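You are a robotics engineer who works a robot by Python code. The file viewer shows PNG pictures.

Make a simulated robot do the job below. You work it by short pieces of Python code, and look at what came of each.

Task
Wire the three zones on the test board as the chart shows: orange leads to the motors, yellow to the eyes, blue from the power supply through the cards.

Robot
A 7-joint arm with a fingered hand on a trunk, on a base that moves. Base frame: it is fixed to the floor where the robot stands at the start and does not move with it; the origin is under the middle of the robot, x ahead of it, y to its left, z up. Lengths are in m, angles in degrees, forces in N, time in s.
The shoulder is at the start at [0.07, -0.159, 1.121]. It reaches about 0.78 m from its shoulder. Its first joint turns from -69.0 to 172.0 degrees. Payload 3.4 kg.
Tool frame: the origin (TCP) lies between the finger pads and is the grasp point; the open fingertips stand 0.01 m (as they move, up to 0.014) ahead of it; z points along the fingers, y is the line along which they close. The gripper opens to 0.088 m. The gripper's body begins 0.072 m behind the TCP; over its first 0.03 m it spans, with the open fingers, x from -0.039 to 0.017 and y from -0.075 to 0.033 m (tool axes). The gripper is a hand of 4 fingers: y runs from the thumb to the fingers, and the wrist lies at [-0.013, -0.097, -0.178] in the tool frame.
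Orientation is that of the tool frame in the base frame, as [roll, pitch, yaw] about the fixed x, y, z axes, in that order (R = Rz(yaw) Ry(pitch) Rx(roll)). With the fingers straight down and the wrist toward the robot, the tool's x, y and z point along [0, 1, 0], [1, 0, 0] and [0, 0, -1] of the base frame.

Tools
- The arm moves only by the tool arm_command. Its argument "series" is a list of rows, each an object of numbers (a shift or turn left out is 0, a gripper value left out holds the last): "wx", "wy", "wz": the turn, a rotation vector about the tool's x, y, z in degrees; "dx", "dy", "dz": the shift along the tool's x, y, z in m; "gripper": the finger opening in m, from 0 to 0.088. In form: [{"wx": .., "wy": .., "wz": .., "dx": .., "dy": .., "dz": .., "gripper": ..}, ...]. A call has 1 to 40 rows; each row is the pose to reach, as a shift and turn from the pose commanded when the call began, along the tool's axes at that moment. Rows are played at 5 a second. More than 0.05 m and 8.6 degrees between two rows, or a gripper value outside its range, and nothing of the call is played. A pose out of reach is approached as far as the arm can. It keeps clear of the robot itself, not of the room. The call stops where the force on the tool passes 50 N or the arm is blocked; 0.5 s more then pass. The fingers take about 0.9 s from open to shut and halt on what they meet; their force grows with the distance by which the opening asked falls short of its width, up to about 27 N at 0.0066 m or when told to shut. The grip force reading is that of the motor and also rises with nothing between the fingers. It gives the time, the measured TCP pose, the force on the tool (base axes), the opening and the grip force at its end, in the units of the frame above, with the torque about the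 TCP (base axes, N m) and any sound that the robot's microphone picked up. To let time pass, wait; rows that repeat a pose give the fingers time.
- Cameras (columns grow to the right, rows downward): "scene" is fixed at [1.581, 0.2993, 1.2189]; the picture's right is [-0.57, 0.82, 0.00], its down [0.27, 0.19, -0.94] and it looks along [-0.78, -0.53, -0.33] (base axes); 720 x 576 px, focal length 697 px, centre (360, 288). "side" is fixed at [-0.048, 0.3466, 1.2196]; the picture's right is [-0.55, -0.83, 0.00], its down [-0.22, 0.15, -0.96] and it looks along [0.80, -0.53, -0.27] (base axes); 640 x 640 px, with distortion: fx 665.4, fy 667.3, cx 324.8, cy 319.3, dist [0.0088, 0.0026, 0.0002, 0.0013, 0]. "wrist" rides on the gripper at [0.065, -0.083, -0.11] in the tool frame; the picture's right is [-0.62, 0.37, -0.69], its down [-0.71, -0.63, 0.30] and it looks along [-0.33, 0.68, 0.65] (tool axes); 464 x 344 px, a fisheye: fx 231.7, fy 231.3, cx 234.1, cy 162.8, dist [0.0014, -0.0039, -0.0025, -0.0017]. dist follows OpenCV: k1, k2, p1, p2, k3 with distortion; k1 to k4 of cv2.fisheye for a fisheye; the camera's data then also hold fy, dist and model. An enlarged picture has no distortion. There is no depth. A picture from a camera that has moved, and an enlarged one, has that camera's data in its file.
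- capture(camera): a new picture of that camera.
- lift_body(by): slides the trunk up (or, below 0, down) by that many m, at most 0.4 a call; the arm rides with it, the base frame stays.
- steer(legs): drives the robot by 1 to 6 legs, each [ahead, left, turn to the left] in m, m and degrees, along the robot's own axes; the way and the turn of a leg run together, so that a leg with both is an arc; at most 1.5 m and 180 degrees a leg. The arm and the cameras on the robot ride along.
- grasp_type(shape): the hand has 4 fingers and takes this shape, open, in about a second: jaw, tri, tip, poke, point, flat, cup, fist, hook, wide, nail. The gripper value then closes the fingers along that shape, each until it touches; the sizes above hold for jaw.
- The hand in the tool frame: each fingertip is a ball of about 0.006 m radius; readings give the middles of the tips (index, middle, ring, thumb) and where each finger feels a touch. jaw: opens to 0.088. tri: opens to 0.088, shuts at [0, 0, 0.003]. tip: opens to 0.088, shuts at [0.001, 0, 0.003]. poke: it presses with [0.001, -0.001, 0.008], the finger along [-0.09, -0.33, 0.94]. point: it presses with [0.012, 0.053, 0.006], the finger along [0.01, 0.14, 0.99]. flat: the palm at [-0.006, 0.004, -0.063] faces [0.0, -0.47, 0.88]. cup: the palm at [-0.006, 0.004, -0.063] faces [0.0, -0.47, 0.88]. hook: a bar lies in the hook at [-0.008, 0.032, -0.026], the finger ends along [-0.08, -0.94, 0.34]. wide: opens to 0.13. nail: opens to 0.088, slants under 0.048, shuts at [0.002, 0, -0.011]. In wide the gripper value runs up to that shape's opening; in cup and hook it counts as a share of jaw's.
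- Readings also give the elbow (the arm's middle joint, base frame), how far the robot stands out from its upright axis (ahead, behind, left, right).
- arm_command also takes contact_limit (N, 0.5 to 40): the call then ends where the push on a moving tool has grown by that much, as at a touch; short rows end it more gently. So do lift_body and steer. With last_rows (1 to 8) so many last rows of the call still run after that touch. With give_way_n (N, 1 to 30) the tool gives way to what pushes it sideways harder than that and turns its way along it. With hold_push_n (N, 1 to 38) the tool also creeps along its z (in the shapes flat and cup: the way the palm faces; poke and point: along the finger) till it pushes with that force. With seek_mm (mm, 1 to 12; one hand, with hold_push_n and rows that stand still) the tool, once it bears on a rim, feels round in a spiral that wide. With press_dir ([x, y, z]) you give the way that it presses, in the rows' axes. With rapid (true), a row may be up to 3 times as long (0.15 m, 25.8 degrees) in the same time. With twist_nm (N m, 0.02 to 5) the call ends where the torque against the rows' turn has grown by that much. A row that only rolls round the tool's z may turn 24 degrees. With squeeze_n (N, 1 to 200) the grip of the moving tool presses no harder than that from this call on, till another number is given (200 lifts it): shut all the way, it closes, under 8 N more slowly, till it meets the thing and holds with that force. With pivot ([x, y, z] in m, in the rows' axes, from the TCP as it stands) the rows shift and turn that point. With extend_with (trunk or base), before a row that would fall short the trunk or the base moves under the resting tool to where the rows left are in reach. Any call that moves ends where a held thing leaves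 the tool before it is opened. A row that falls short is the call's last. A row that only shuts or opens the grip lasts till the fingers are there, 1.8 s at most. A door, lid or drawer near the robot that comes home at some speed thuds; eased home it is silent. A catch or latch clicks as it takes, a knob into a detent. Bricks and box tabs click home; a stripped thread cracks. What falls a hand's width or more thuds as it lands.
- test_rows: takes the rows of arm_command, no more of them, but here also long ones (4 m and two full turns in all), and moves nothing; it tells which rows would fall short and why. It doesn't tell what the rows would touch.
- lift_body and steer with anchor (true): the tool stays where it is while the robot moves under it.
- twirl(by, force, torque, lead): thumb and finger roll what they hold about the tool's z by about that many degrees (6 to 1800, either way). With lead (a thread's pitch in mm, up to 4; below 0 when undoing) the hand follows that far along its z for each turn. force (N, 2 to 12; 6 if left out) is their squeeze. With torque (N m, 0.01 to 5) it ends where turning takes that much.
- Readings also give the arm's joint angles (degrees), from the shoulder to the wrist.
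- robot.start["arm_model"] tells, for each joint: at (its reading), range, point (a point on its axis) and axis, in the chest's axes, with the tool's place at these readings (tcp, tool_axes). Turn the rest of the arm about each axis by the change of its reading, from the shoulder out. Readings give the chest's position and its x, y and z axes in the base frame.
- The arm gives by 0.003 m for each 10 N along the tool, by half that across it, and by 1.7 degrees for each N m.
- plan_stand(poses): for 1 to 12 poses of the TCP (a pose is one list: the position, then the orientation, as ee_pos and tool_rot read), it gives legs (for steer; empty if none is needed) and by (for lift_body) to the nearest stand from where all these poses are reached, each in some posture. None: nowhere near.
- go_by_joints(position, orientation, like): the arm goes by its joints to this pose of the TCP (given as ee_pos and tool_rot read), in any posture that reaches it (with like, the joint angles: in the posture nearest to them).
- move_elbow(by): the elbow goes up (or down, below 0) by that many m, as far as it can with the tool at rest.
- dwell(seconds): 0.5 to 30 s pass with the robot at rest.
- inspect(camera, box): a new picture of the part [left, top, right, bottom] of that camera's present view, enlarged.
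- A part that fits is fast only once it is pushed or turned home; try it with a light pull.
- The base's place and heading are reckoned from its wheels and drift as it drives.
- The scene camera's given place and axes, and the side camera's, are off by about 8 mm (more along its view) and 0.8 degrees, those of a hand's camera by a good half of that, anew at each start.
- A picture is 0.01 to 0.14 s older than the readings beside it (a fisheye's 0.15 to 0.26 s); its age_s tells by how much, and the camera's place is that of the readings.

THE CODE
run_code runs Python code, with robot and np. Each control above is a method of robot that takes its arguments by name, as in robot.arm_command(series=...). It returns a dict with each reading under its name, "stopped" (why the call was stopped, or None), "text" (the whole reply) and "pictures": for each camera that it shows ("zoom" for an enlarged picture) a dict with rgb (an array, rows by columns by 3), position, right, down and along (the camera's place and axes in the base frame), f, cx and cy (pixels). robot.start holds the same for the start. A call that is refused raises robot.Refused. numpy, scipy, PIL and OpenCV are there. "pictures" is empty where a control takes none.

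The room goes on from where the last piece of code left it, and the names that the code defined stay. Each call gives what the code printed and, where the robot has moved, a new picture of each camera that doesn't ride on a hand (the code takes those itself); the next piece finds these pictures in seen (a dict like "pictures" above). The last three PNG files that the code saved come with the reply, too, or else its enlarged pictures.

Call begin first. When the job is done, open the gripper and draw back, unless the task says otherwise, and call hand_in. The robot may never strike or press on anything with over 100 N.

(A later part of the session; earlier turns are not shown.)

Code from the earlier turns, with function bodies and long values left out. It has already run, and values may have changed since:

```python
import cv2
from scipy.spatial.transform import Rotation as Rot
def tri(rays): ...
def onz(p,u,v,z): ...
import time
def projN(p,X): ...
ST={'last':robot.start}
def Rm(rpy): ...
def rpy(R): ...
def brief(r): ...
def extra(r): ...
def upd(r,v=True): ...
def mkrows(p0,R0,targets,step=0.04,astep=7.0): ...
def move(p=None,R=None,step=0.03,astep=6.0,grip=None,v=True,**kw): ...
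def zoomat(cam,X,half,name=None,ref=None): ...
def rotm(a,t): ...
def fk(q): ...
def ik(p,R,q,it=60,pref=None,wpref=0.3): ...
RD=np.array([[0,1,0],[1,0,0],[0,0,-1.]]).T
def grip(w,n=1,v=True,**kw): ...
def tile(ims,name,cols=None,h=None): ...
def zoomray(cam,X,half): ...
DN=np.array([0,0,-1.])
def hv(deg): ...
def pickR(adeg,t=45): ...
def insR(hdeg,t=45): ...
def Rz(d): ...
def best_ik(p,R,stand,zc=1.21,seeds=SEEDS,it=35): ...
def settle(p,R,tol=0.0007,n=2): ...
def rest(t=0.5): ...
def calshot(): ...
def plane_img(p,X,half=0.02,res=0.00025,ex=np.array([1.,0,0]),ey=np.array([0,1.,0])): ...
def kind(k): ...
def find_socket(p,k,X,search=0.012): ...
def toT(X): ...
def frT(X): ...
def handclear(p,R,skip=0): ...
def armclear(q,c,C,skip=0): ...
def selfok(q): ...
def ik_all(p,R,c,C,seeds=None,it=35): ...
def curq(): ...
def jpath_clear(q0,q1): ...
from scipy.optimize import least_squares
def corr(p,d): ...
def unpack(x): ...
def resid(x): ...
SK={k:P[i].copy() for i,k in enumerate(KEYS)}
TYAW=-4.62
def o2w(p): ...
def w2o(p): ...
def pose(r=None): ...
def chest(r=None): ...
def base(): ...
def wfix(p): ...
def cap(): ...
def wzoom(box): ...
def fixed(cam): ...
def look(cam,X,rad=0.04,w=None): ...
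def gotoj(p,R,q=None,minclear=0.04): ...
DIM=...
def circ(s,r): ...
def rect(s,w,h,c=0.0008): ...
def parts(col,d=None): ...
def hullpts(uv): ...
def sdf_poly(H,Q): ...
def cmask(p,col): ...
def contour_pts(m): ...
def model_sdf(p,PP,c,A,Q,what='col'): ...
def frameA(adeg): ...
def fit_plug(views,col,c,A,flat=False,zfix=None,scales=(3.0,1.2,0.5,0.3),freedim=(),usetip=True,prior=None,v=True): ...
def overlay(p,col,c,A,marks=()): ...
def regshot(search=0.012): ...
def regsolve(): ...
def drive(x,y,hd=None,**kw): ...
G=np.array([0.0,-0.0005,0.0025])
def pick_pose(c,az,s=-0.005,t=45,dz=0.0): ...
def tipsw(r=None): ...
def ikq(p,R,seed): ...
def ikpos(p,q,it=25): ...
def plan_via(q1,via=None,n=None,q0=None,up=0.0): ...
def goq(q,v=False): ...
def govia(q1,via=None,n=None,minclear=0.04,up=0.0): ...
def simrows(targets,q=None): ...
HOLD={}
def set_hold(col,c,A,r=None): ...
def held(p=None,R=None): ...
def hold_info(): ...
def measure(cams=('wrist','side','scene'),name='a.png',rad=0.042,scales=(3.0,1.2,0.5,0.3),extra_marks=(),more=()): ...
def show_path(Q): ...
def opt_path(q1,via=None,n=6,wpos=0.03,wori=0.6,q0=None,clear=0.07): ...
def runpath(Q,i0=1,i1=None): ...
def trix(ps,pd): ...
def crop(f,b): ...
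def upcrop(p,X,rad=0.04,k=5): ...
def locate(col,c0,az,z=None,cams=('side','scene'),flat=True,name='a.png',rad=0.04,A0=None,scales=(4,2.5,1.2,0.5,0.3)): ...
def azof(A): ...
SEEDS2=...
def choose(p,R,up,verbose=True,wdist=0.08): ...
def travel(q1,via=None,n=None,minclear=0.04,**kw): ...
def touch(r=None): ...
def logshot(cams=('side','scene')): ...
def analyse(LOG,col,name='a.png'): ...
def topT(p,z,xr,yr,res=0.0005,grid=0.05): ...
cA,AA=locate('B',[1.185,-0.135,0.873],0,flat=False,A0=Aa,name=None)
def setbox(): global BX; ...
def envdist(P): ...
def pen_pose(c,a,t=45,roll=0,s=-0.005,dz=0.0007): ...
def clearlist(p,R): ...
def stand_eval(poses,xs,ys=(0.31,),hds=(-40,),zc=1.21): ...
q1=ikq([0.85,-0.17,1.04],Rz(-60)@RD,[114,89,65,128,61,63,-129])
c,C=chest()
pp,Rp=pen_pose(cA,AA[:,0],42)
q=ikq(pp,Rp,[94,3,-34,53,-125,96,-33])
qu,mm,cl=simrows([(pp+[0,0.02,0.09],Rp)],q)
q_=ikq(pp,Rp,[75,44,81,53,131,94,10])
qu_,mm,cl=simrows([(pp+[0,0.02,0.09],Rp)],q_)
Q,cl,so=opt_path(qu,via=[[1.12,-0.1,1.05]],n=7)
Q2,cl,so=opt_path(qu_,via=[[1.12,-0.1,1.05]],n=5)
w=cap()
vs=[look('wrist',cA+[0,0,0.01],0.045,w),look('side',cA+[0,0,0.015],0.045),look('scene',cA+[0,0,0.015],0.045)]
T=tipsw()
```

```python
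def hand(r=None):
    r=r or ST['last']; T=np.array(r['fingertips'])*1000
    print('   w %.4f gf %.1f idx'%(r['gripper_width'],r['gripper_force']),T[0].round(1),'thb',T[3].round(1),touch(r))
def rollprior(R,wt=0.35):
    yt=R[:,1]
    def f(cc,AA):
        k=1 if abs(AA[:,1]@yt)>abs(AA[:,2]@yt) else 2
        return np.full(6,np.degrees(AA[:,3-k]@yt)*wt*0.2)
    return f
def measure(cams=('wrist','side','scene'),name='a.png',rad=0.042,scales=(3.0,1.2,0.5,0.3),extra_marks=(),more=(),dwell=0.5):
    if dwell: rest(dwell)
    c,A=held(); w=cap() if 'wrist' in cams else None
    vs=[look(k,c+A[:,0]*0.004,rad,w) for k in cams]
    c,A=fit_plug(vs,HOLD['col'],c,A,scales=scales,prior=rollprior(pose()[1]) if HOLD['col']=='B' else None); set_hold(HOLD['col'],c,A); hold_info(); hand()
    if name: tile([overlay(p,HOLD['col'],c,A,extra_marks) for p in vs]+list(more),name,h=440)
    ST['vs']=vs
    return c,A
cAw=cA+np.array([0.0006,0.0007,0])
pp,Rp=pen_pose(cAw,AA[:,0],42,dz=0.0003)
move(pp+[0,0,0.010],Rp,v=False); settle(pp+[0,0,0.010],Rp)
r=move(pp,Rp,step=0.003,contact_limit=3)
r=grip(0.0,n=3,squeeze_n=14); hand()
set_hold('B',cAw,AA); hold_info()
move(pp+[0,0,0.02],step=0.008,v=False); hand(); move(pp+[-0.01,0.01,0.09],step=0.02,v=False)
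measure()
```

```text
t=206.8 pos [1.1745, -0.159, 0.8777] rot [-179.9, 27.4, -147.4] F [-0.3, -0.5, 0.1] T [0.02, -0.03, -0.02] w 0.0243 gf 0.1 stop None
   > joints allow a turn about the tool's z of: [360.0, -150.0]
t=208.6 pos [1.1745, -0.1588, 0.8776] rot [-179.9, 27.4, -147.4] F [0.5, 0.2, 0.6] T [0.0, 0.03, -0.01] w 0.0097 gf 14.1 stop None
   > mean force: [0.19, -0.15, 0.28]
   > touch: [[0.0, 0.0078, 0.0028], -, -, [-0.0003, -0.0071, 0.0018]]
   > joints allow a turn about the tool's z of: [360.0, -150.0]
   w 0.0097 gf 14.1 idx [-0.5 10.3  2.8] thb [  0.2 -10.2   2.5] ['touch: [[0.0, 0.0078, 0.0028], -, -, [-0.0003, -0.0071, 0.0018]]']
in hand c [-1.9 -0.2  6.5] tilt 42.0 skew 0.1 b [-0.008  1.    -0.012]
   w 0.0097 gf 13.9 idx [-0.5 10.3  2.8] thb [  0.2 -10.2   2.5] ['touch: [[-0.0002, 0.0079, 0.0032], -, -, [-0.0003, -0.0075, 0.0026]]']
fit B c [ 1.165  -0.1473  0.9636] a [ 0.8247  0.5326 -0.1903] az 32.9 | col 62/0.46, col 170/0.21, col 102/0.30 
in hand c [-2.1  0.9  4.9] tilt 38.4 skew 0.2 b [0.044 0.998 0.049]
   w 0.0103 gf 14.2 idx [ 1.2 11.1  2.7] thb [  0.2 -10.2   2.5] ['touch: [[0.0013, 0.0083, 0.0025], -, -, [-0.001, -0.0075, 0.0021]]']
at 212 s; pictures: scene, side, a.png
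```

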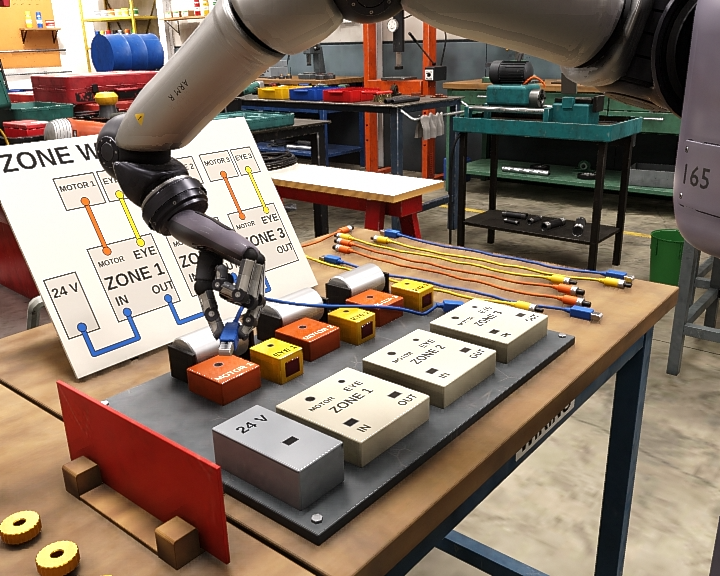

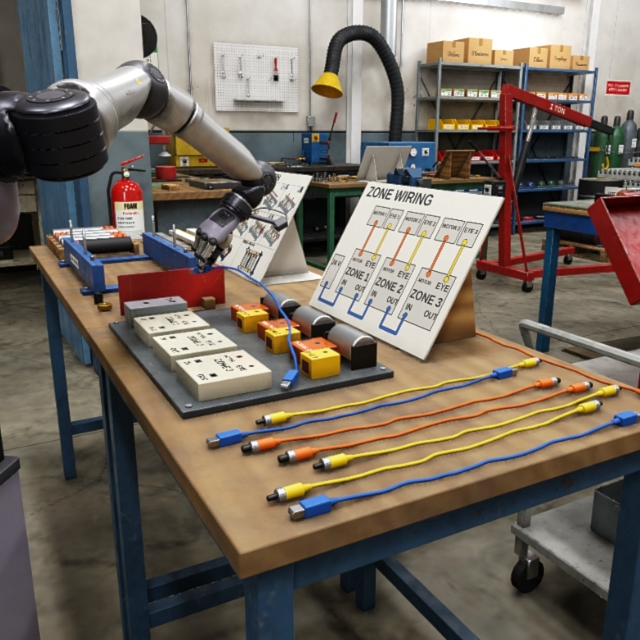

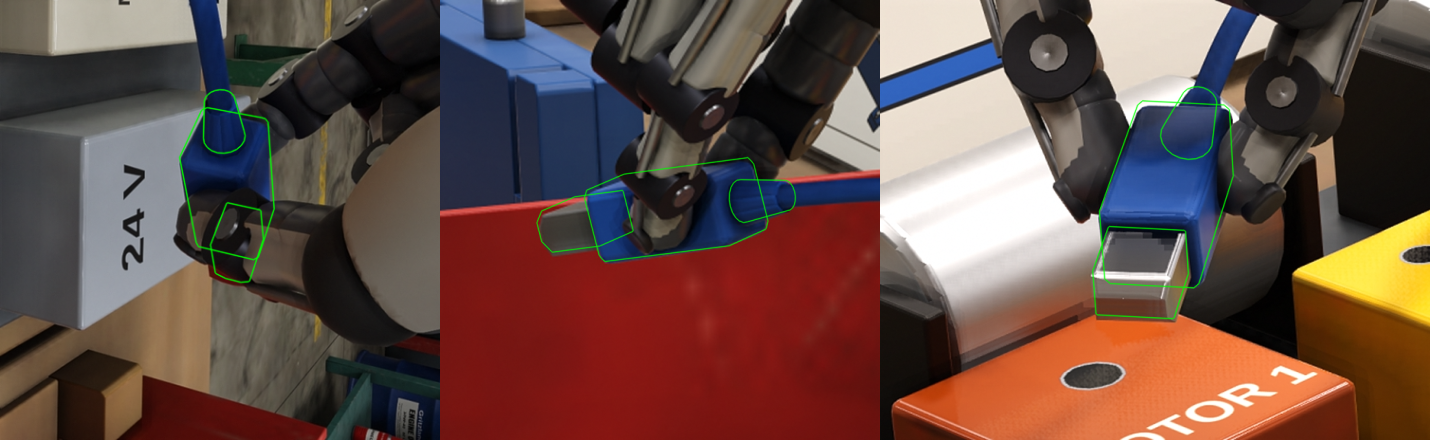

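```python
def ins_pose(k,hdeg,gap,dxy=(0,0)):
    # tool pose that puts the held plug upright with its tip 'gap' above socket k
    d=DIM[HOLD['col']]; a=HOLD['A'][:,0]
    if HOLD['col']=='B':
        j=1 if abs(HOLD['A'][1,1])>abs(HOLD['A'][1,2]) else 2
        b=HOLD['A'][:,j]*np.sign(HOLD['A'][1,j])
    else:
        b=np.array([0,1.,0]); b=b-a*(a@b); b/=np.linalg.norm(b)
    Ft=np.array([a,b,np.cross(a,b)]).T; bw=hv(hdeg-90); Fw=np.array([DN,bw,np.cross(DN,bw)]).T
    R=Fw@Ft.T; cw=SK[k]+np.array([dxy[0],dxy[1],gap+d['L']+d['tl']])
    return cw-R@HOLD['c'],R
HB=90+TYAW
pi_,Ri=ins_pose('PS',HB,0.0); print(clearlist(pi_-[0,0,0.013],Ri))
q=ikq(pi_,Ri,[117,13,-10,99,-104,62,79]); qu,mm,cl=simrows([(pi_+[0,0,0.07],Ri)],q); print(q,qu,mm)
Q,cl,so=opt_path(qu,via=[[1.16,-0.10,1.05]],n=5); show_path(Q)
if cl>0.04:
    runpath(Q); hand()
    measure()
```

```text
[ 12.  12.  24.  38.  58.  20.  32.  43.  22.  12.  24.  16.  29.  37.  53.  77. 141. 122.]
[ 115.7276   14.8815  -10.9902   97.5789 -103.4981   66.5917   83.0239] [ 128.6985   12.3698  -14.6064  104.5774 -106.2357   68.5444   89.009 ] 35.36982255733206
path cost 4.3 clear 0.061 self 0.141
[ 109.   -4.  -38.   70. -129.   99.  -35.] [ 1.163 -0.149  0.968] a [ 0.82  0.53 -0.19] y [-0.54  0.84  0.  ] elbow [ 1.1  -0.02  1.29]
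[ 116.   -1.  -33.   77. -126.   99.   -9.] [ 1.161 -0.131  0.998] a [ 0.92  0.19 -0.34] y [-0.13  0.97  0.19] elbow [ 1.09 -0.03  1.32]
[ 123.    3.  -28.   84. -123.   98.   18.] [ 1.161 -0.112  1.027] a [ 0.84 -0.09 -0.53] y [0.31 0.89 0.33] elbow [ 1.06 -0.03  1.35]
[ 128.    7.  -25.   92. -118.   92.   43.] [ 1.166 -0.093  1.042] a [ 0.63 -0.23 -0.74] y [0.69 0.62 0.38] elbow [ 1.04 -0.04  1.37]
[ 129.   10.  -20.   98. -112.   81.   67.] [ 1.183 -0.07   1.025] a [ 0.32 -0.2  -0.93] y [0.94 0.23 0.26] elbow [ 1.03 -0.04  1.37]
[ 129.   12.  -15.  105. -106.   69.   89.] [ 1.201 -0.047  1.005] a [-0.  0. -1.] y [ 0.99 -0.15 -0.  ] elbow [ 1.03 -0.05  1.36]
t=218.2 pos [1.2025, -0.0461, 1.0053] rot [-179.3, -51.8, 80.9] F [-0.5, 0.4, -1.1] T [-0.01, 0.0, -0.01] w 0.0103 gf 13.7 stop None
  q [128.0, 10.4, -15.8, 104.5, -104.5, 70.2, 88.7]
   w 0.0103 gf 13.7 idx [ 1.2 11.1  2.7] thb [ 0.1 -9.9  1.5] ['touch: [[0.0014, 0.0086, 0.002], -, -, [0.001, -0.0069, 0.0022]]']
fit B c [ 1.2015 -0.0448  1.0002] a [-0.0187  0.0093 -0.9998] az 153.5 | col 60/0.45, col 143/0.25, col 156/0.14 
in hand c [-3.9 -0.2  3.7] tilt 38.7 skew -0.9 b [0.125 0.975 0.181]
   w 0.0103 gf 13.6 idx [ 1.2 11.1  2.7] thb [ 0.1 -9.9  1.5] ['touch: [[0.0011, 0.0078, 0.0026], -, -, [0.0003, -0.0079, 0.0025]]']
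at 219 s; pictures: scene, side, a.png
```

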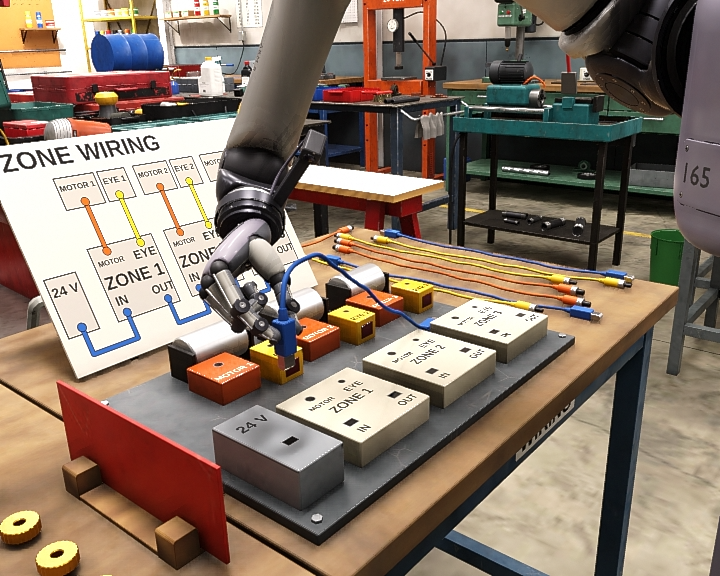

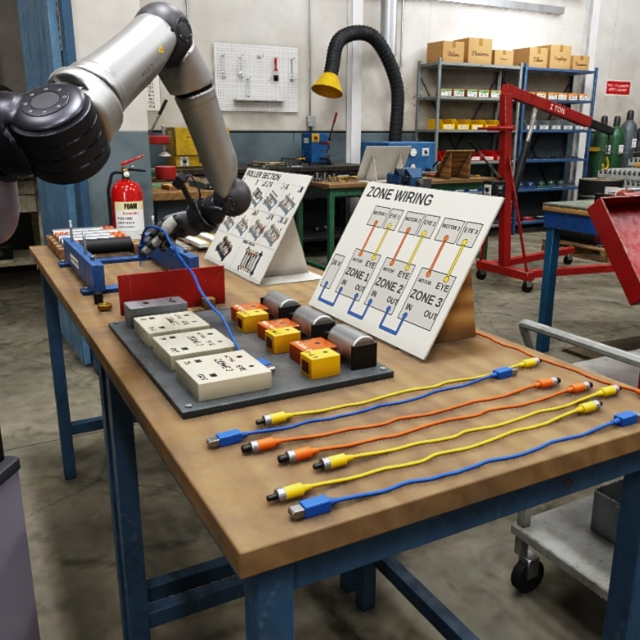

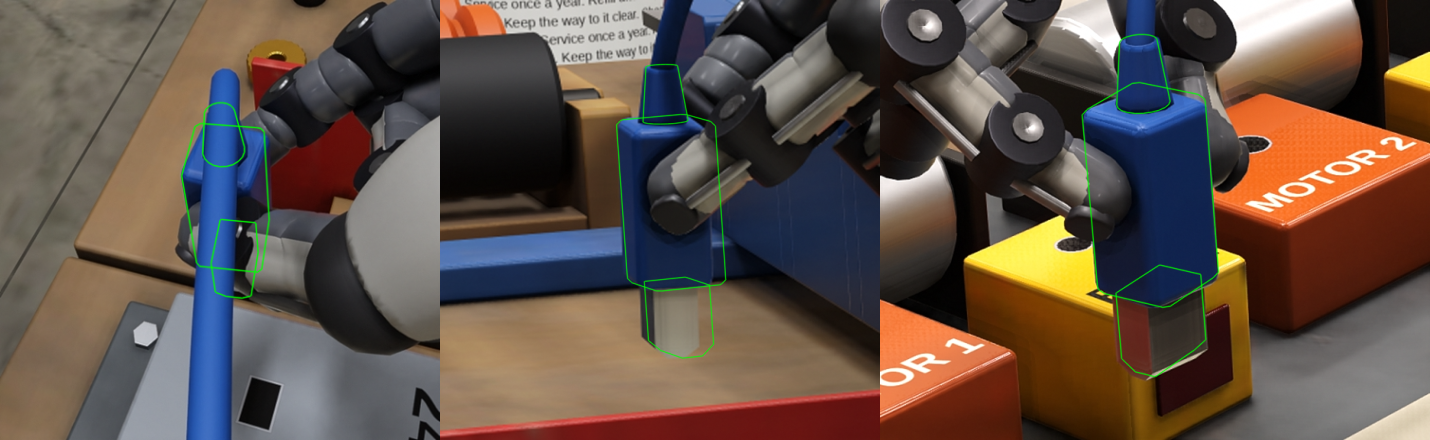

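```python
from scipy.ndimage import map_coordinates
def model_edges(p,col,c,A,step=0.0007):
    PP=parts(col); d=DIM[col]; segs=[]; H={}
    for k,v in PP.items():
        uv=projN(p,c+v@A.T); idx=cv2.convexHull(uv.astype(np.float32),returnPoints=False)[:,0]; H[k]=uv[idx]
        for i,j in zip(idx,np.roll(idx,-1)): segs.append((k,v[i],v[j],0))
    cam=A.T@(p['position']-c)
    if col=='B':
        for k,s0,s1,w,h in (('body',-d['L']+0.001,d['L']-0.001,d['w']-0.0003,d['h']-0.0003),('tip',d['L'],d['L']+d['tl']-0.002,d['tw'],d['th'])):
            sy,sz=np.sign(cam[1]),np.sign(cam[2]); n=np.hypot(cam[1],cam[2])
            if abs(cam[1])/n>0.2 and abs(cam[2])/n>0.2: segs.append((k,np.array([s0,sy*w,sz*h]),np.array([s1,sy*w,sz*h]),1))
    order=['rel','body','ring','tip'] if cam[0]<0 else ['tip','ring','body','rel']
    mm=np.linalg.norm(c-p['position'])/p['f']*1000
    X=[];N=[];K=[]
    for k,a,b,internal in segs:
        ua,ub=projN(p,c+np.array([a,b])@A.T); ln=np.linalg.norm(ub-ua)
        if ln<1e-3: continue
        n=ln*mm/1000/step; n=int(n)+(1 if (n-int(n))>0.4 else 0)
        if n==0: continue
        t=(np.arange(n)+0.5)/n; P3=a+t[:,None]*(b-a); uv=ua+t[:,None]*(ub-ua); keep=np.ones(n,bool)
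        for k2 in order[:order.index(k)]:
            if k2 in H: keep&=sdf_poly(H[k2],uv)*mm>0.4
        if k=='rel' or (k=='body' and cam[0]>0 and False): keep&=sdf_poly(H['body'],uv)*mm>0.4
        if k=='rel': keep&=P3[:,0]>-d['L']-d['rl']+0.0005
        nn=np.array([ub[1]-ua[1],ua[0]-ub[0]])/ln
        X+=list(P3[keep]); N+=[nn]*int(keep.sum()); K+=[k]*int(keep.sum())
    return np.array(X),np.array(N),np.array(K),mm
def finger_occl(p,uv,c,r):
    keep=np.ones(len(uv),bool)
    if r is None: return keep
    pt,R=pose(r); T=np.array(r['fingertips'])
    for tip,ch in ((T[0],[[0.002,0.021,-0.014],[0.005,0.032,-0.04]]),(T[3],[[0,-0.022,-0.014],[0.003,-0.03,-0.04]])):
        Pw=pt+np.array([tip]+ch)@R.T
        if np.linalg.norm(Pw[0]-p['position'])>np.linalg.norm(c-p['position'])+0.004: continue
        U=projN(p,Pw); mm=np.linalg.norm(Pw[0]-p['position'])/p['f']*1000
        for a,b in zip(U,U[1:]):
            t=np.clip((uv-a)@(b-a)/((b-a)@(b-a)),0,1); keep&=np.linalg.norm(uv-(a+t[:,None]*(b-a)),axis=1)*mm>7.5
    return keep
def refine(views,col,c,A,r=None,ranges=(2.0,1.3,0.8,0.6),prior=None,flat=False,v=True,wts=None):
    c=np.array(c,float); A=np.array(A,float)
    ims=[]
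    for p in views:
        mm=np.linalg.norm(c-p['position'])/p['f']*1000
        ims.append(cv2.GaussianBlur(np.sqrt(np.asarray(p['rgb']).astype(np.float32)*255),(0,0),max(0.7,0.15/mm)))
    for rg in ranges:
        data=[]
        for vi,(p,im) in enumerate(zip(views,ims)):
            X,N,K,mm=model_edges(p,col,c,A); uv=projN(p,c+X@A.T); k=finger_occl(p,uv,c,r)
            k&=(uv>5).all(1)&(uv[:,0]<im.shape[1]-5)&(uv[:,1]<im.shape[0]-5); X,N,K,uv=X[k],N[k],K[k],uv[k]
            if len(X)<5: continue
            ts=np.arange(-rg,rg+0.01,0.05); Ps=uv[:,None,:]+ts[None,:,None]/mm*N[:,None,:]
            prof=np.stack([map_coordinates(im[...,ch],[Ps[...,1],Ps[...,0]],order=1,mode='nearest') for ch in range(3)],-1)
            g=np.linalg.norm(prof[:,4:]-prof[:,:-4],axis=-1); tt=ts[2:-2]
            sc_=np.sqrt(g)*np.exp(-0.5*(tt/(rg*0.9))**2); pk=np.zeros_like(g,bool); pk[:,1:-1]=(g[:,1:-1]>=g[:,2:])&(g[:,1:-1]>=g[:,:-2]); sc_=sc_*pk
            j=sc_.argmax(1); gm=g[np.arange(len(j)),j]; ok=(gm>5)&pk[np.arange(len(j)),j]
            wt=np.clip(gm/15,0.3,1)*np.where(K=='tip',1.3,1)*(1 if wts is None else wts[vi])
            data.append((p,mm,X[ok],N[ok],(uv+tt[j][:,None]/mm*N)[ok],wt[ok]))
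        def un(x):
            rv=x[3:6]*0.05
            if flat: return c+x[:3]*0.001,Rot.from_rotvec([0,0,rv[2]]).as_matrix()@A
            return c+x[:3]*0.001,A@Rot.from_rotvec(rv*([0,1,1] if col!='B' else [1,1,1])).as_matrix()
        def f(x):
            cc,AA=un(x); out=[((projN(p,cc+X@AA.T)-U)*N).sum(1)*mm*wt for p,mm,X,N,U,wt in data]+[x*0.05]
            if prior is not None: out.append(prior(cc,AA))
            return np.concatenate(out)
        s_=least_squares(f,np.zeros(6),jac=lambda x:np.stack([(f(x+e*0.02)-f(x-e*0.02))/0.04 for e in np.eye(6)],1),loss='cauchy',f_scale=rg*0.25,max_nfev=8)
        c,A=un(s_.x)
    inf=[]; score=0
    for p,mm,X,N,U,wt in data:
        e=np.abs(((projN(p,c+X@A.T)-U)*N).sum(1)*mm); inf.append('%d/%d'%((e<0.3).sum(),len(e))); score+=(e<0.3).sum()
    ST['score']=score
    if v: print('refine c',c,'a',A[:,0],'az %.1f'%azof(A),'baz %.1f'%np.degrees(np.arctan2(A[1,1],A[0,1])),inf)
    return c,A
def measure(cams=('side','scene'),name='a.png',rad=0.04,extra_marks=(),more=(),dwell=0.5,coarse=True):
    if dwell: rest(dwell)
    c0,A0=held(); w=cap() if 'wrist' in cams else None; col=HOLD['col']; r=ST['last']
    vs=[look(k,c0+A0[:,0]*0.004,rad,w) for k in cams]
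    pr=rollprior(pose()[1]) if col=='B' else None
    res=[]
    c,A=refine(vs,col,c0,A0,r,prior=pr,v=False); res.append((ST['score'],c,A))
    if coarse:
        c,A=fit_plug(vs,col,c0,A0,prior=pr,v=False); c,A=refine(vs,col,c,A,r,prior=pr,ranges=(1.3,0.8,0.6),v=False); res.append((ST['score'],c,A))
    _,c,A=max(res,key=lambda x:x[0]); c,A=refine(vs,col,c,A,r,prior=pr,ranges=(0.6,))
    set_hold(col,c,A); hold_info(); hand()
    if name: tile([overlay(p,col,c,A,extra_marks) for p in vs]+list(more),name,h=480)
    ST['vs']=vs
    return c,A
def tip_err(k):
    c,A=held(); d=DIM[HOLD['col']]; t=c+A[:,0]*(d['L']+d['tl'])
    print('tip-socket mm',((t-SK[k])*1000).round(1),'lean deg',np.degrees(A[:2,0]).round(1),'yaw err %.1f'%(((np.degrees(np.arctan2(A[1,1],A[0,1]))-TYAW+90)%180)-90) if HOLD['col']=='B' else '')
    return t-SK[k]
# undo the doubtful roll of the last fit
a=HOLD['A'][:,0]; b=np.array([0,1.,0]); b-=a*(a@b); b/=np.linalg.norm(b); HOLD['A']=np.array([a,b,np.cross(a,b)]).T
pi_,Ri=ins_pose('PS',HB,0.007)
move(pi_,Ri,step=0.015,v=False); settle(pi_,Ri)
measure(extra_marks=[SK['PS']]); tip_err('PS')
```

```text
refine c [ 1.2029 -0.0421  0.9376] a [-0.0285  0.0359 -0.9989] az 128.4 baz -30.7 ['121/143', '68/85']
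in hand c [-0.5 -1.5  5.7] tilt 40.6 skew -2.7 b [-0.319  0.896 -0.308]
   w 0.0100 gf 13.8 idx [ 1.2 11.1  2.7] thb [  0.9 -10.9   2.9] ['touch: [[0.0012, 0.0083, 0.0029], -, -, [0.0011, -0.0069, 0.0032]]']
tip-socket mm [-0.4  3.4  7. ] lean deg [-1.6  2.1] yaw err -26.0
at 222 s; pictures: scene, side, a.png
```

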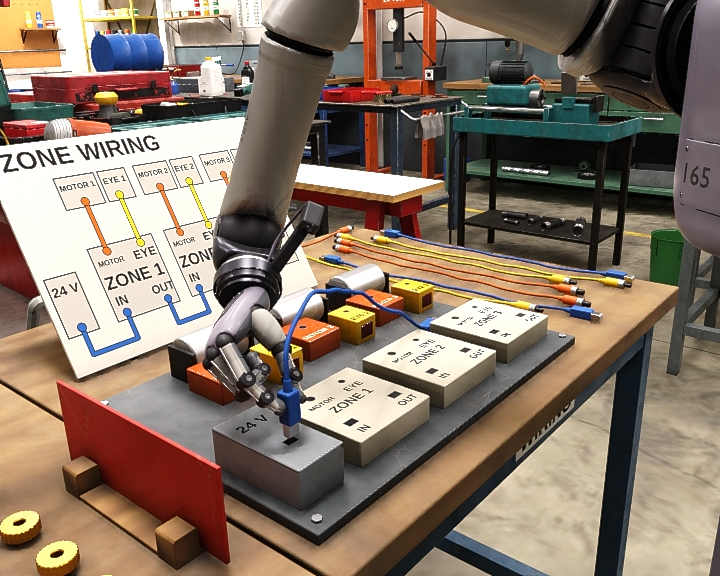

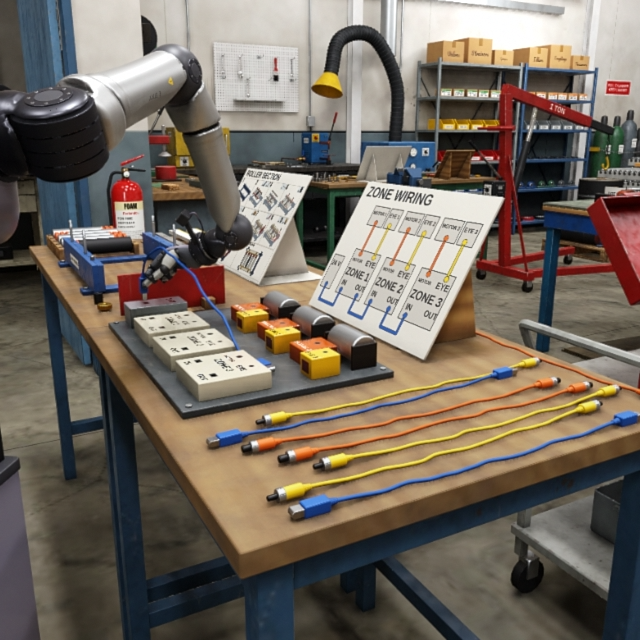

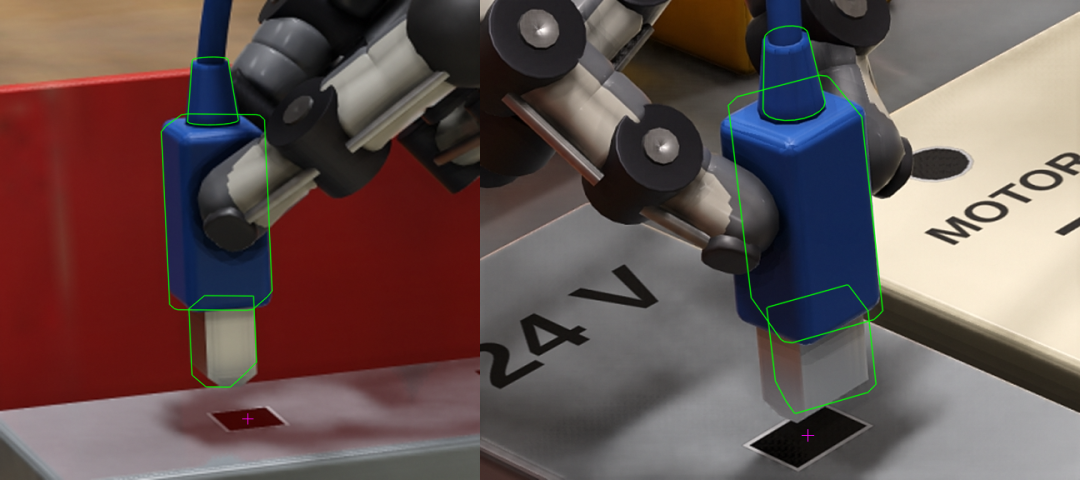

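```python
def rollprior(R,wt=0.03):
    yt=R[:,1]
    def f(cc,AA):
        k=1 if abs(AA[:,1]@yt)>abs(AA[:,2]@yt) else 2
        return np.full(80,np.degrees(AA[:,3-k]@yt)*wt)
    return f
def unroll(A,R):
    yt=R[:,1]; a=A[:,0]; k=1 if abs(A[:,1]@yt)>abs(A[:,2]@yt) else 2
    b=(yt-a*(a@yt))*np.sign(A[:,k]@yt); b/=np.linalg.norm(b)
    return np.array([a,b,np.cross(a,b)]).T if k==1 else np.array([a,np.cross(b,a),b]).T
def fit_held(vs,col,c0,A0,r,coarse=True):
    R=pose(r)[1]; hard=rollprior(R,0.1) if col=='B' else None; soft=rollprior(R,0.012) if col=='B' else None
    if col=='B': A0=unroll(A0,R)
    starts=[(c0,A0)]
    if coarse: starts.append(fit_plug(vs,col,c0,A0,prior=hard,v=False))
    res=[]
    for c,A in starts:
        c,A=refine(vs,col,c,A,r,prior=hard,v=False); res.append((ST['score'],c,A))
    _,c1,A1=max(res,key=lambda x:x[0])
    for j in (1,2):
        for sg in (-1,1):
            c,A=refine(vs,col,c1+A1[:,j]*sg*0.0013,A1,r,prior=hard,ranges=(1.0,0.7,0.6),v=False); res.append((ST['score'],c,A))
    _,c,A=max(res,key=lambda x:x[0])
    return refine(vs,col,c,A,r,prior=soft,ranges=(0.7,0.6,0.5))
def measure(cams=('side','scene'),name='a.png',rad=0.04,extra_marks=(),more=(),dwell=0.5,coarse=True):
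    if dwell: rest(dwell)
    c0,A0=held(); w=cap() if 'wrist' in cams else None; col=HOLD['col']; r=ST['last']
    vs=[look(k,c0+A0[:,0]*0.004,rad,w) for k in cams]
    c,A=fit_held(vs,col,c0,A0,r,coarse)
    set_hold(col,c,A); hold_info(); hand()
    if name: tile([overlay(p,col,c,A,extra_marks) for p in vs]+list(more),name,h=480)
    ST['vs']=vs
    return c,A
t0=time.time()
c,A=fit_held(ST['vs'],'B',*held(),ST['last']); set_hold('B',c,A); hold_info(); tip_err('PS'); print(time.time()-t0)
tile([overlay(p,'B',c,A,[SK['PS']]) for p in ST['vs']],'a.png',h=576)
```

```text
refine c [ 1.2037 -0.0424  0.9376] a [ 0.0091  0.0276 -0.9996] az 71.9 baz -4.5 ['161/173', '139/158']
in hand c [-0.6 -0.7  5.6] tilt 40.3 skew -0.5 b [-0.007  1.     0.005]
tip-socket mm [1.4 3.  7. ] lean deg [0.5 1.6] yaw err 0.1
2.3762595653533936
at 222 s; pictures: a.png
```

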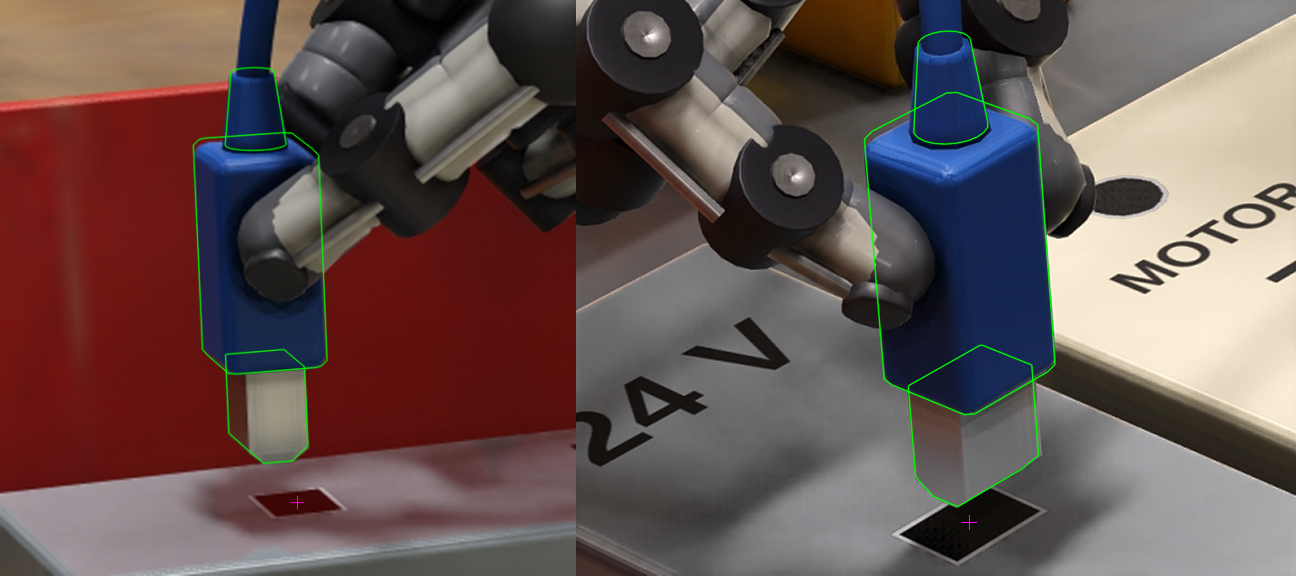

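```python
def align(k,h,gap=0.003,n=3,tol=0.0005,name='a.png',cams=('side','scene')):
    for i in range(n):
        pi_,Ri=ins_pose(k,h,gap); move(pi_,Ri,step=0.01,astep=3,v=False)
        measure(cams=cams,extra_marks=[SK[k]],name=name,coarse=(i==0)); e=tip_err(k); A=held()[1]
        if np.hypot(e[0],e[1])<tol and np.hypot(*A[:2,0])<np.radians(1.5): return True
    return False
def push(dz,step=0.001,**kw):
    p0,R0=pose(); r=move(p0+[0,0,-dz],R0,step=step,v=False,**kw)
    print('dz %.1f'%((pose()[0]-p0)[2]*1000),'F',r['contact_force'],'stop',r['stopped']); 
    for l in r['text'].split('\n'):
        if l.startswith(('sound','mean','seek')) or 'click' in l or 'heard' in l: print('   >',l)
    hand(); return r
ok=align('PS',HB,name='b.png'); print(ok)
if ok:
    r=push(0.010,contact_limit=4); print(r['text'])
    measure(extra_marks=[SK['PS']],coarse=False); tip_err('PS')
```

```text
refine c [ 1.2029 -0.0434  0.9339] a [ 0.0032  0.0021 -1.    ] az 33.1 baz -4.6 ['163/169', '138/154']
in hand c [-1.3  1.   5.8] tilt 40.5 skew -0.5 b [-0.008  1.     0.005]
   w 0.0100 gf 14.2 idx [ 1.2 11.1  2.7] thb [  0.9 -10.9   2.9] ['touch: [[0.0016, 0.0085, 0.003], -, -, [0.0012, -0.007, 0.0029]]']
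tip-socket mm [0.4 1.2 3.2] lean deg [0.2 0.1] yaw err 0.1
refine c [ 1.2022 -0.0458  0.9323] a [ 0.0015 -0.0216 -0.9998] az -85.9 baz -5.7 ['196/207', '126/149']
in hand c [-1.2  0.7  5.6] tilt 39.3 skew -0.1 b [-0.009  1.    -0.008]
   w 0.0096 gf 14.5 idx [ 1.2 11.1  2.7] thb [  0.2 -10.7   3.3] ['touch: [[0.0014, 0.0077, 0.0027], -, -, [0.0007, -0.0073, 0.0028]]']
tip-socket mm [-0.4 -1.8  1.6] lean deg [ 0.1 -1.2] yaw err -1.1
refine c [ 1.2031 -0.045   0.9345] a [-0.0146  0.0047 -0.9999] az 162.0 baz -4.4 ['180/197', '128/147']
in hand c [-2.5 -0.5  5.3] tilt 39.5 skew -1.0 b [-0.019  1.     0.006]
   w 0.0105 gf 14.1 idx [ 1.2 11.1  2.7] thb [  0.5 -10.4   1.9] ['touch: [[0.0003, 0.0083, 0.003], -, -, [-0.0002, -0.0066, 0.0026]]']
tip-socket mm [ 0.2 -0.3  3.8] lean deg [-0.8  0.3] yaw err 0.2
True
dz -9.3 F [0.8, 0.7, 4.1] stop None
   w 0.0106 gf 14.6 idx [ 1.2 11.1  2.7] thb [ 1.  -9.5  1.9] ['touch: [[0.0007, 0.0083, 0.0033], -, -, [0.0011, -0.0065, 0.0021]]']
time_s: 227.6
ee_pos: [1.2027, -0.0501, 0.9304]
tool_rot: [179.5, -50.7, 86.3]
contact_force: [0.8, 0.7, 4.1]
torque: [0.04, 0.01, 0.0]
gripper_width: 0.0106
gripper_force: 14.6
shape: tip
fingertips: [[0.0012, 0.0111, 0.0027], [-0.0067, -0.002, -0.0486], [-0.0209, -0.0034, -0.055], [0.001, -0.0095, 0.0019]]
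touch: [[0.0007, 0.0083, 0.0033], -, -, [0.0011, -0.0065, 0.0021]]
joint angles: [113.8, 12.3, -12.0, 93.9, -105.0, 69.5, 83.3]
elbow: [1.0486, -0.0695, 1.297]
joints allow a turn about the tool's z of: [70.0, -90.0]
trunk travel left (down, up): [-0.838, 0.002]
robot x, y, heading: [0.9432, 0.3172, -39.9]
stands out: [0.506, 0.251, 0.261, 0.336]
chest position: [0.9411, 0.3155, 1.2149]
chest axes: [[0.7666, -0.6421, -0.0004], [0.6421, 0.7666, 0.0011], [-0.0003, -0.0011, 1.0]]
refine c [ 1.2015 -0.0467  0.925 ] a [-0.1016 -0.041  -0.994 ] az -158.0 baz -5.9 ['55/61', '120/131']
in hand c [-2.3 -0.5  5.6] tilt 36.5 skew -6.0 b [-0.1    0.994  0.04 ]
   w 0.0106 gf 14.2 idx [ 1.2 11.1  2.7] thb [ 1.  -9.5  1.9] ['touch: [[0.0015, 0.0083, 0.0026], -, -, [0.0012, -0.0072, 0.0014]]']
tip-socket mm [-4.  -3.3 -5.6] lean deg [-5.8 -2.3] yaw err -1.3
at 228 s; pictures: scene, side, b.png, a.png
```

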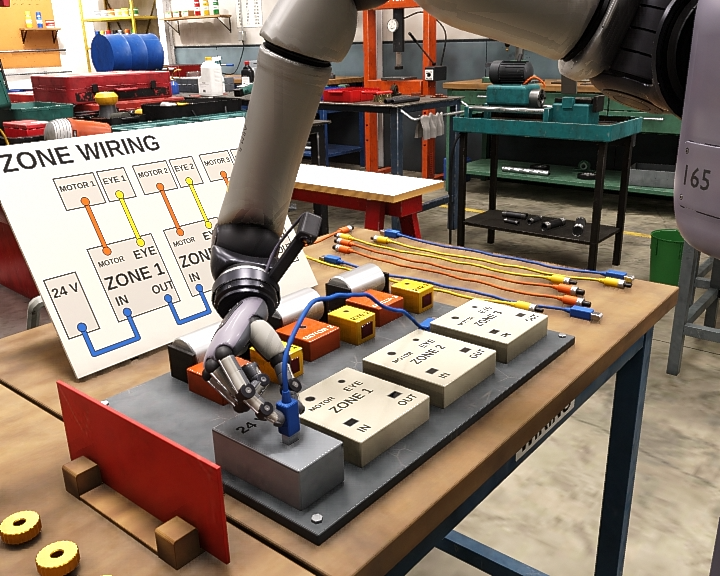

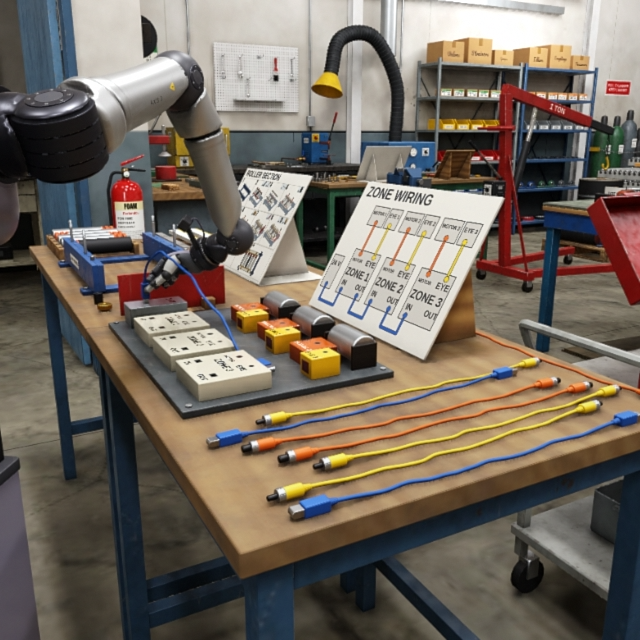

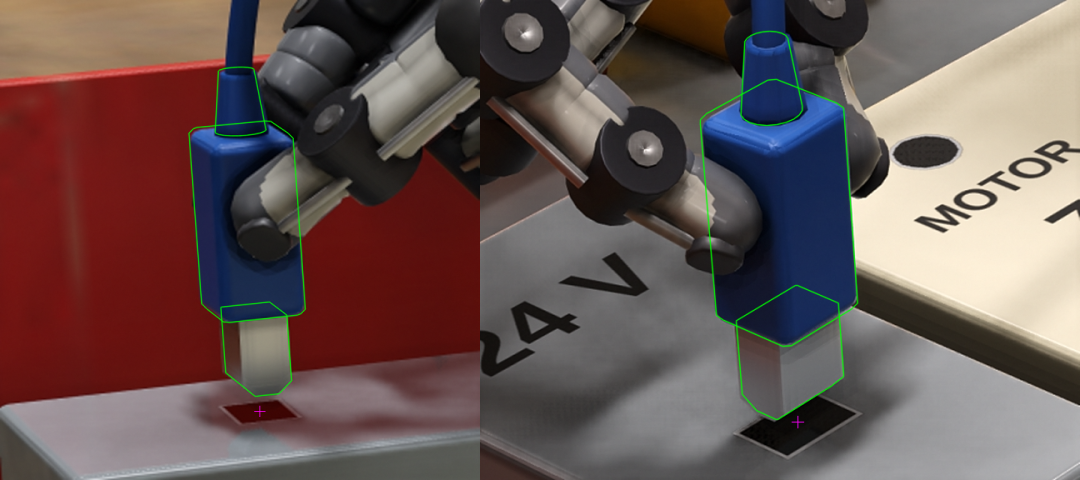

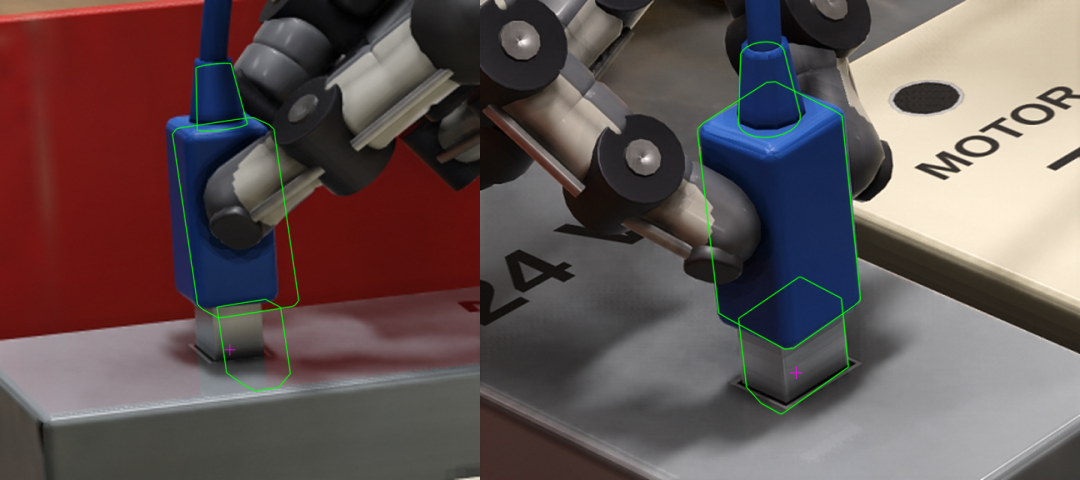

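```python
def views(X,rad=0.04,name='a.png',cams=('side','scene'),marks=()):
    w=cap() if 'wrist' in cams else None
    vs=[look(k,X,rad,w) for k in cams]
    if name: tile([overlay(p,None,None,None,marks) for p in vs],name,h=480)
    return vs
r=push(0.005,contact_limit=6); extra(r)
v1=views(SK['PS']+[0,0,0.02],name=None)
if not r['stopped']:
    r=push(0.005,contact_limit=6); extra(r)
v2=views(SK['PS']+[0,0,0.02],name=None)
tile(v1+v2,'a.png',h=400)
```

```text
dz -6.1 F [-1.8, -2.0, 0.9] stop None
   w 0.0134 gf 14.2 idx [9.4 9.3 2.9] thb [  3.  -11.5   3.6] ['touch: [[0.0082, 0.0054, 0.0036], -, -, [0.0026, -0.0079, 0.003]]']
   > touch: [[0.0082, 0.0054, 0.0036], -, -, [0.0026, -0.0079, 0.003]]
   > joints allow a turn about the tool's z of: [70.0, -80.0]
dz 0.3 F [0.4, 0.6, 5.1] stop stopped in row 6: the force on the tool changed by as much as was asked; the commanded pose now lies on the row's line, as far along as the tool got
   w 0.0100 gf 13.6 idx [ 1.1 11.   2.8] thb [  5.2 -11.    2.9] ['touch: [[0.0009, 0.0081, 0.0031], -, -, [0.0041, -0.007, 0.002]]']
   > touch: [[0.0009, 0.0081, 0.0031], -, -, [0.0041, -0.007, 0.002]]
   > joints allow a turn about the tool's z of: [70.0, -80.0]
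   > stopped in row 6: the force on the tool changed by as much as was asked; the commanded pose now lies on the row's line, as far along as the tool got
at 232 s; pictures: scene, side, a.png
```

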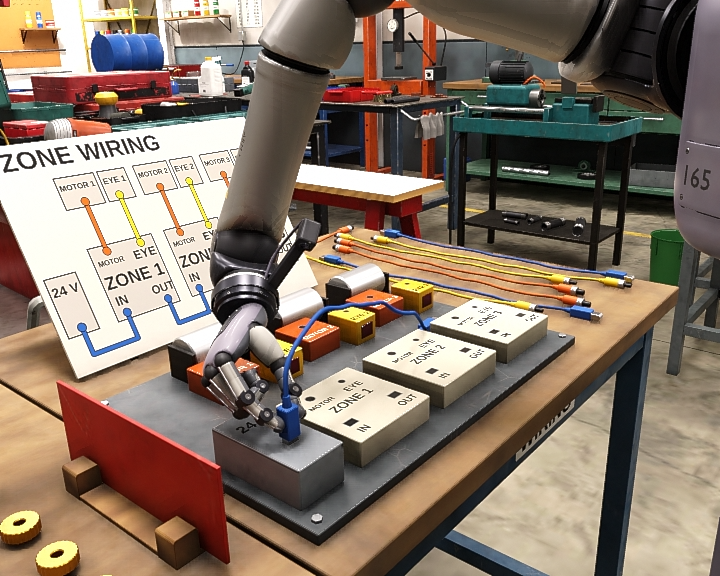

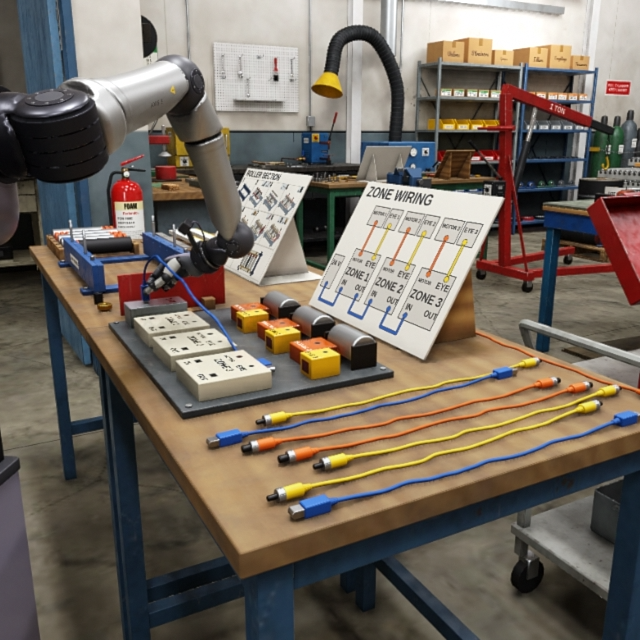

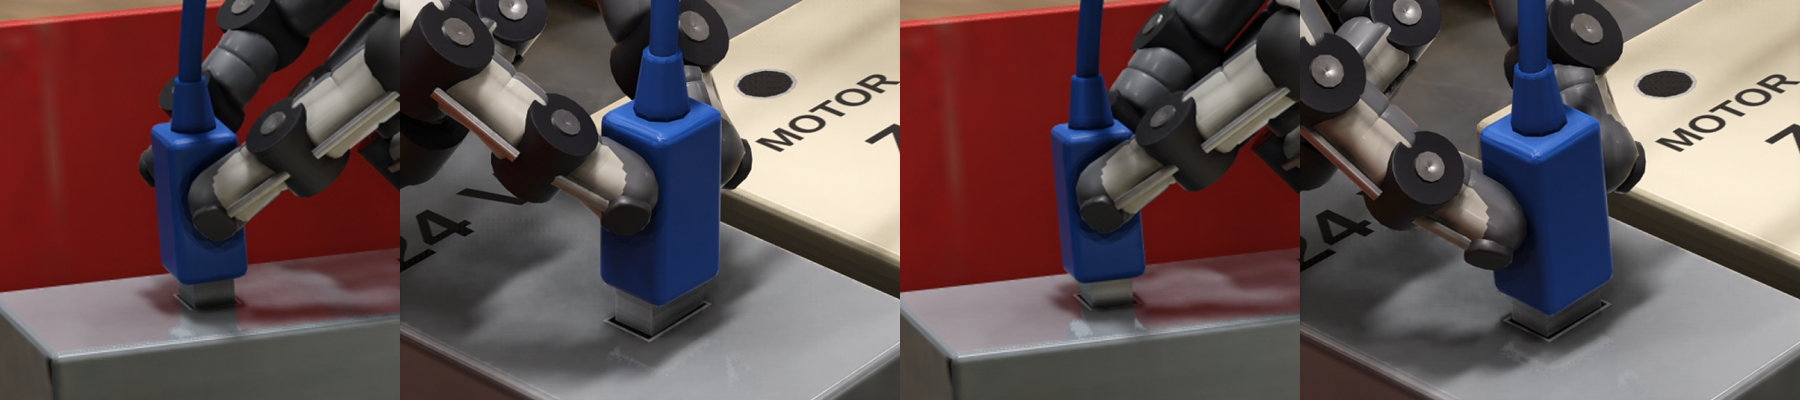

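```python
def upright_pose(c,hdeg,t=75,s=-0.007):
    R=insR(hdeg,t); return np.array(c)+DN*s-R@G,R
p0,R0=pose(); move(p0+[0,0,0.0015],v=False)
grip(0.026,n=2,v=False); hand()
rest(); vs=views(SK['PS']+[0,0,0.02],name=None)
A0=np.array([DN,hv(TYAW),np.cross(DN,hv(TYAW))]).T
def seat(k,col,vs=None,gap0=0.004,name='a.png',v=True):
    # gap between the plug's body and the socket face
    d=DIM[col]; vs=vs or views(SK[k]+[0,0,0.02],name=None)
    A0=np.array([DN,hv(TYAW),np.cross(DN,hv(TYAW))]).T; res=[]
    keep=d['tl']
    for g in (gap0-0.004,gap0-0.002,gap0,gap0+0.002,gap0+0.004):
        if g<-0.001: continue
        d['tl']=max(g,0.0025)
        c,A=refine(vs,col,SK[k]+[0,0,d['L']+g],A0,ST['last'],ranges=(1.3,0.8,0.6),prior=rollprior(insR(HB),0.03) if col=='B' else None,v=False); res.append((ST['score'],c,A,d['tl']))
    sc,c,A,d['tl']=max(res,key=lambda x:x[0]); gap=(c+A[:,0]*d['L']-SK[k])
    if name: tile([overlay(p,col,c,A) for p in vs],name,h=480)
    d['tl']=keep
    if v: print('seat',k,'gap mm',(gap*1000).round(1),'lean',np.degrees(A[:2,0]).round(1),'score',sc)
    return c,A,gap[2]
cS,AS,gap=seat('PS','B',vs,0.005,name='b.png')
pu,Ru=upright_pose(cS,HB,75); print(simrows([(pu,Ru)]))
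move(pu,Ru,astep=5,v=False); settle(pu,Ru); rest(); brief(ST['last'])
views(SK['PS']+[0,0,0.04],0.06)
```

```text
w 0.0262 gf 0.1 idx [-0.5 19.1  2.8] thb [  0.9 -19.9   2.9] []
seat PS gap mm [0.  0.2 4.9] lean [-1.6 -0.9] score 236
(array([131.5419,   2.3997,  -8.9128, 118.892 , -77.9636,  39.9256,  45.5152]), np.float64(25.108038857339153), np.float64(0.02147645524291264))
t=239.1 pos [1.2047, -0.0444, 0.9328] rot [-179.8, -14.8, 85.2] F [0.0, -0.4, 0.2] T [-0.01, -0.04, 0.0] w 0.0262 gf 0.2 stop None
at 239 s; pictures: scene, side, b.png, a.png
```

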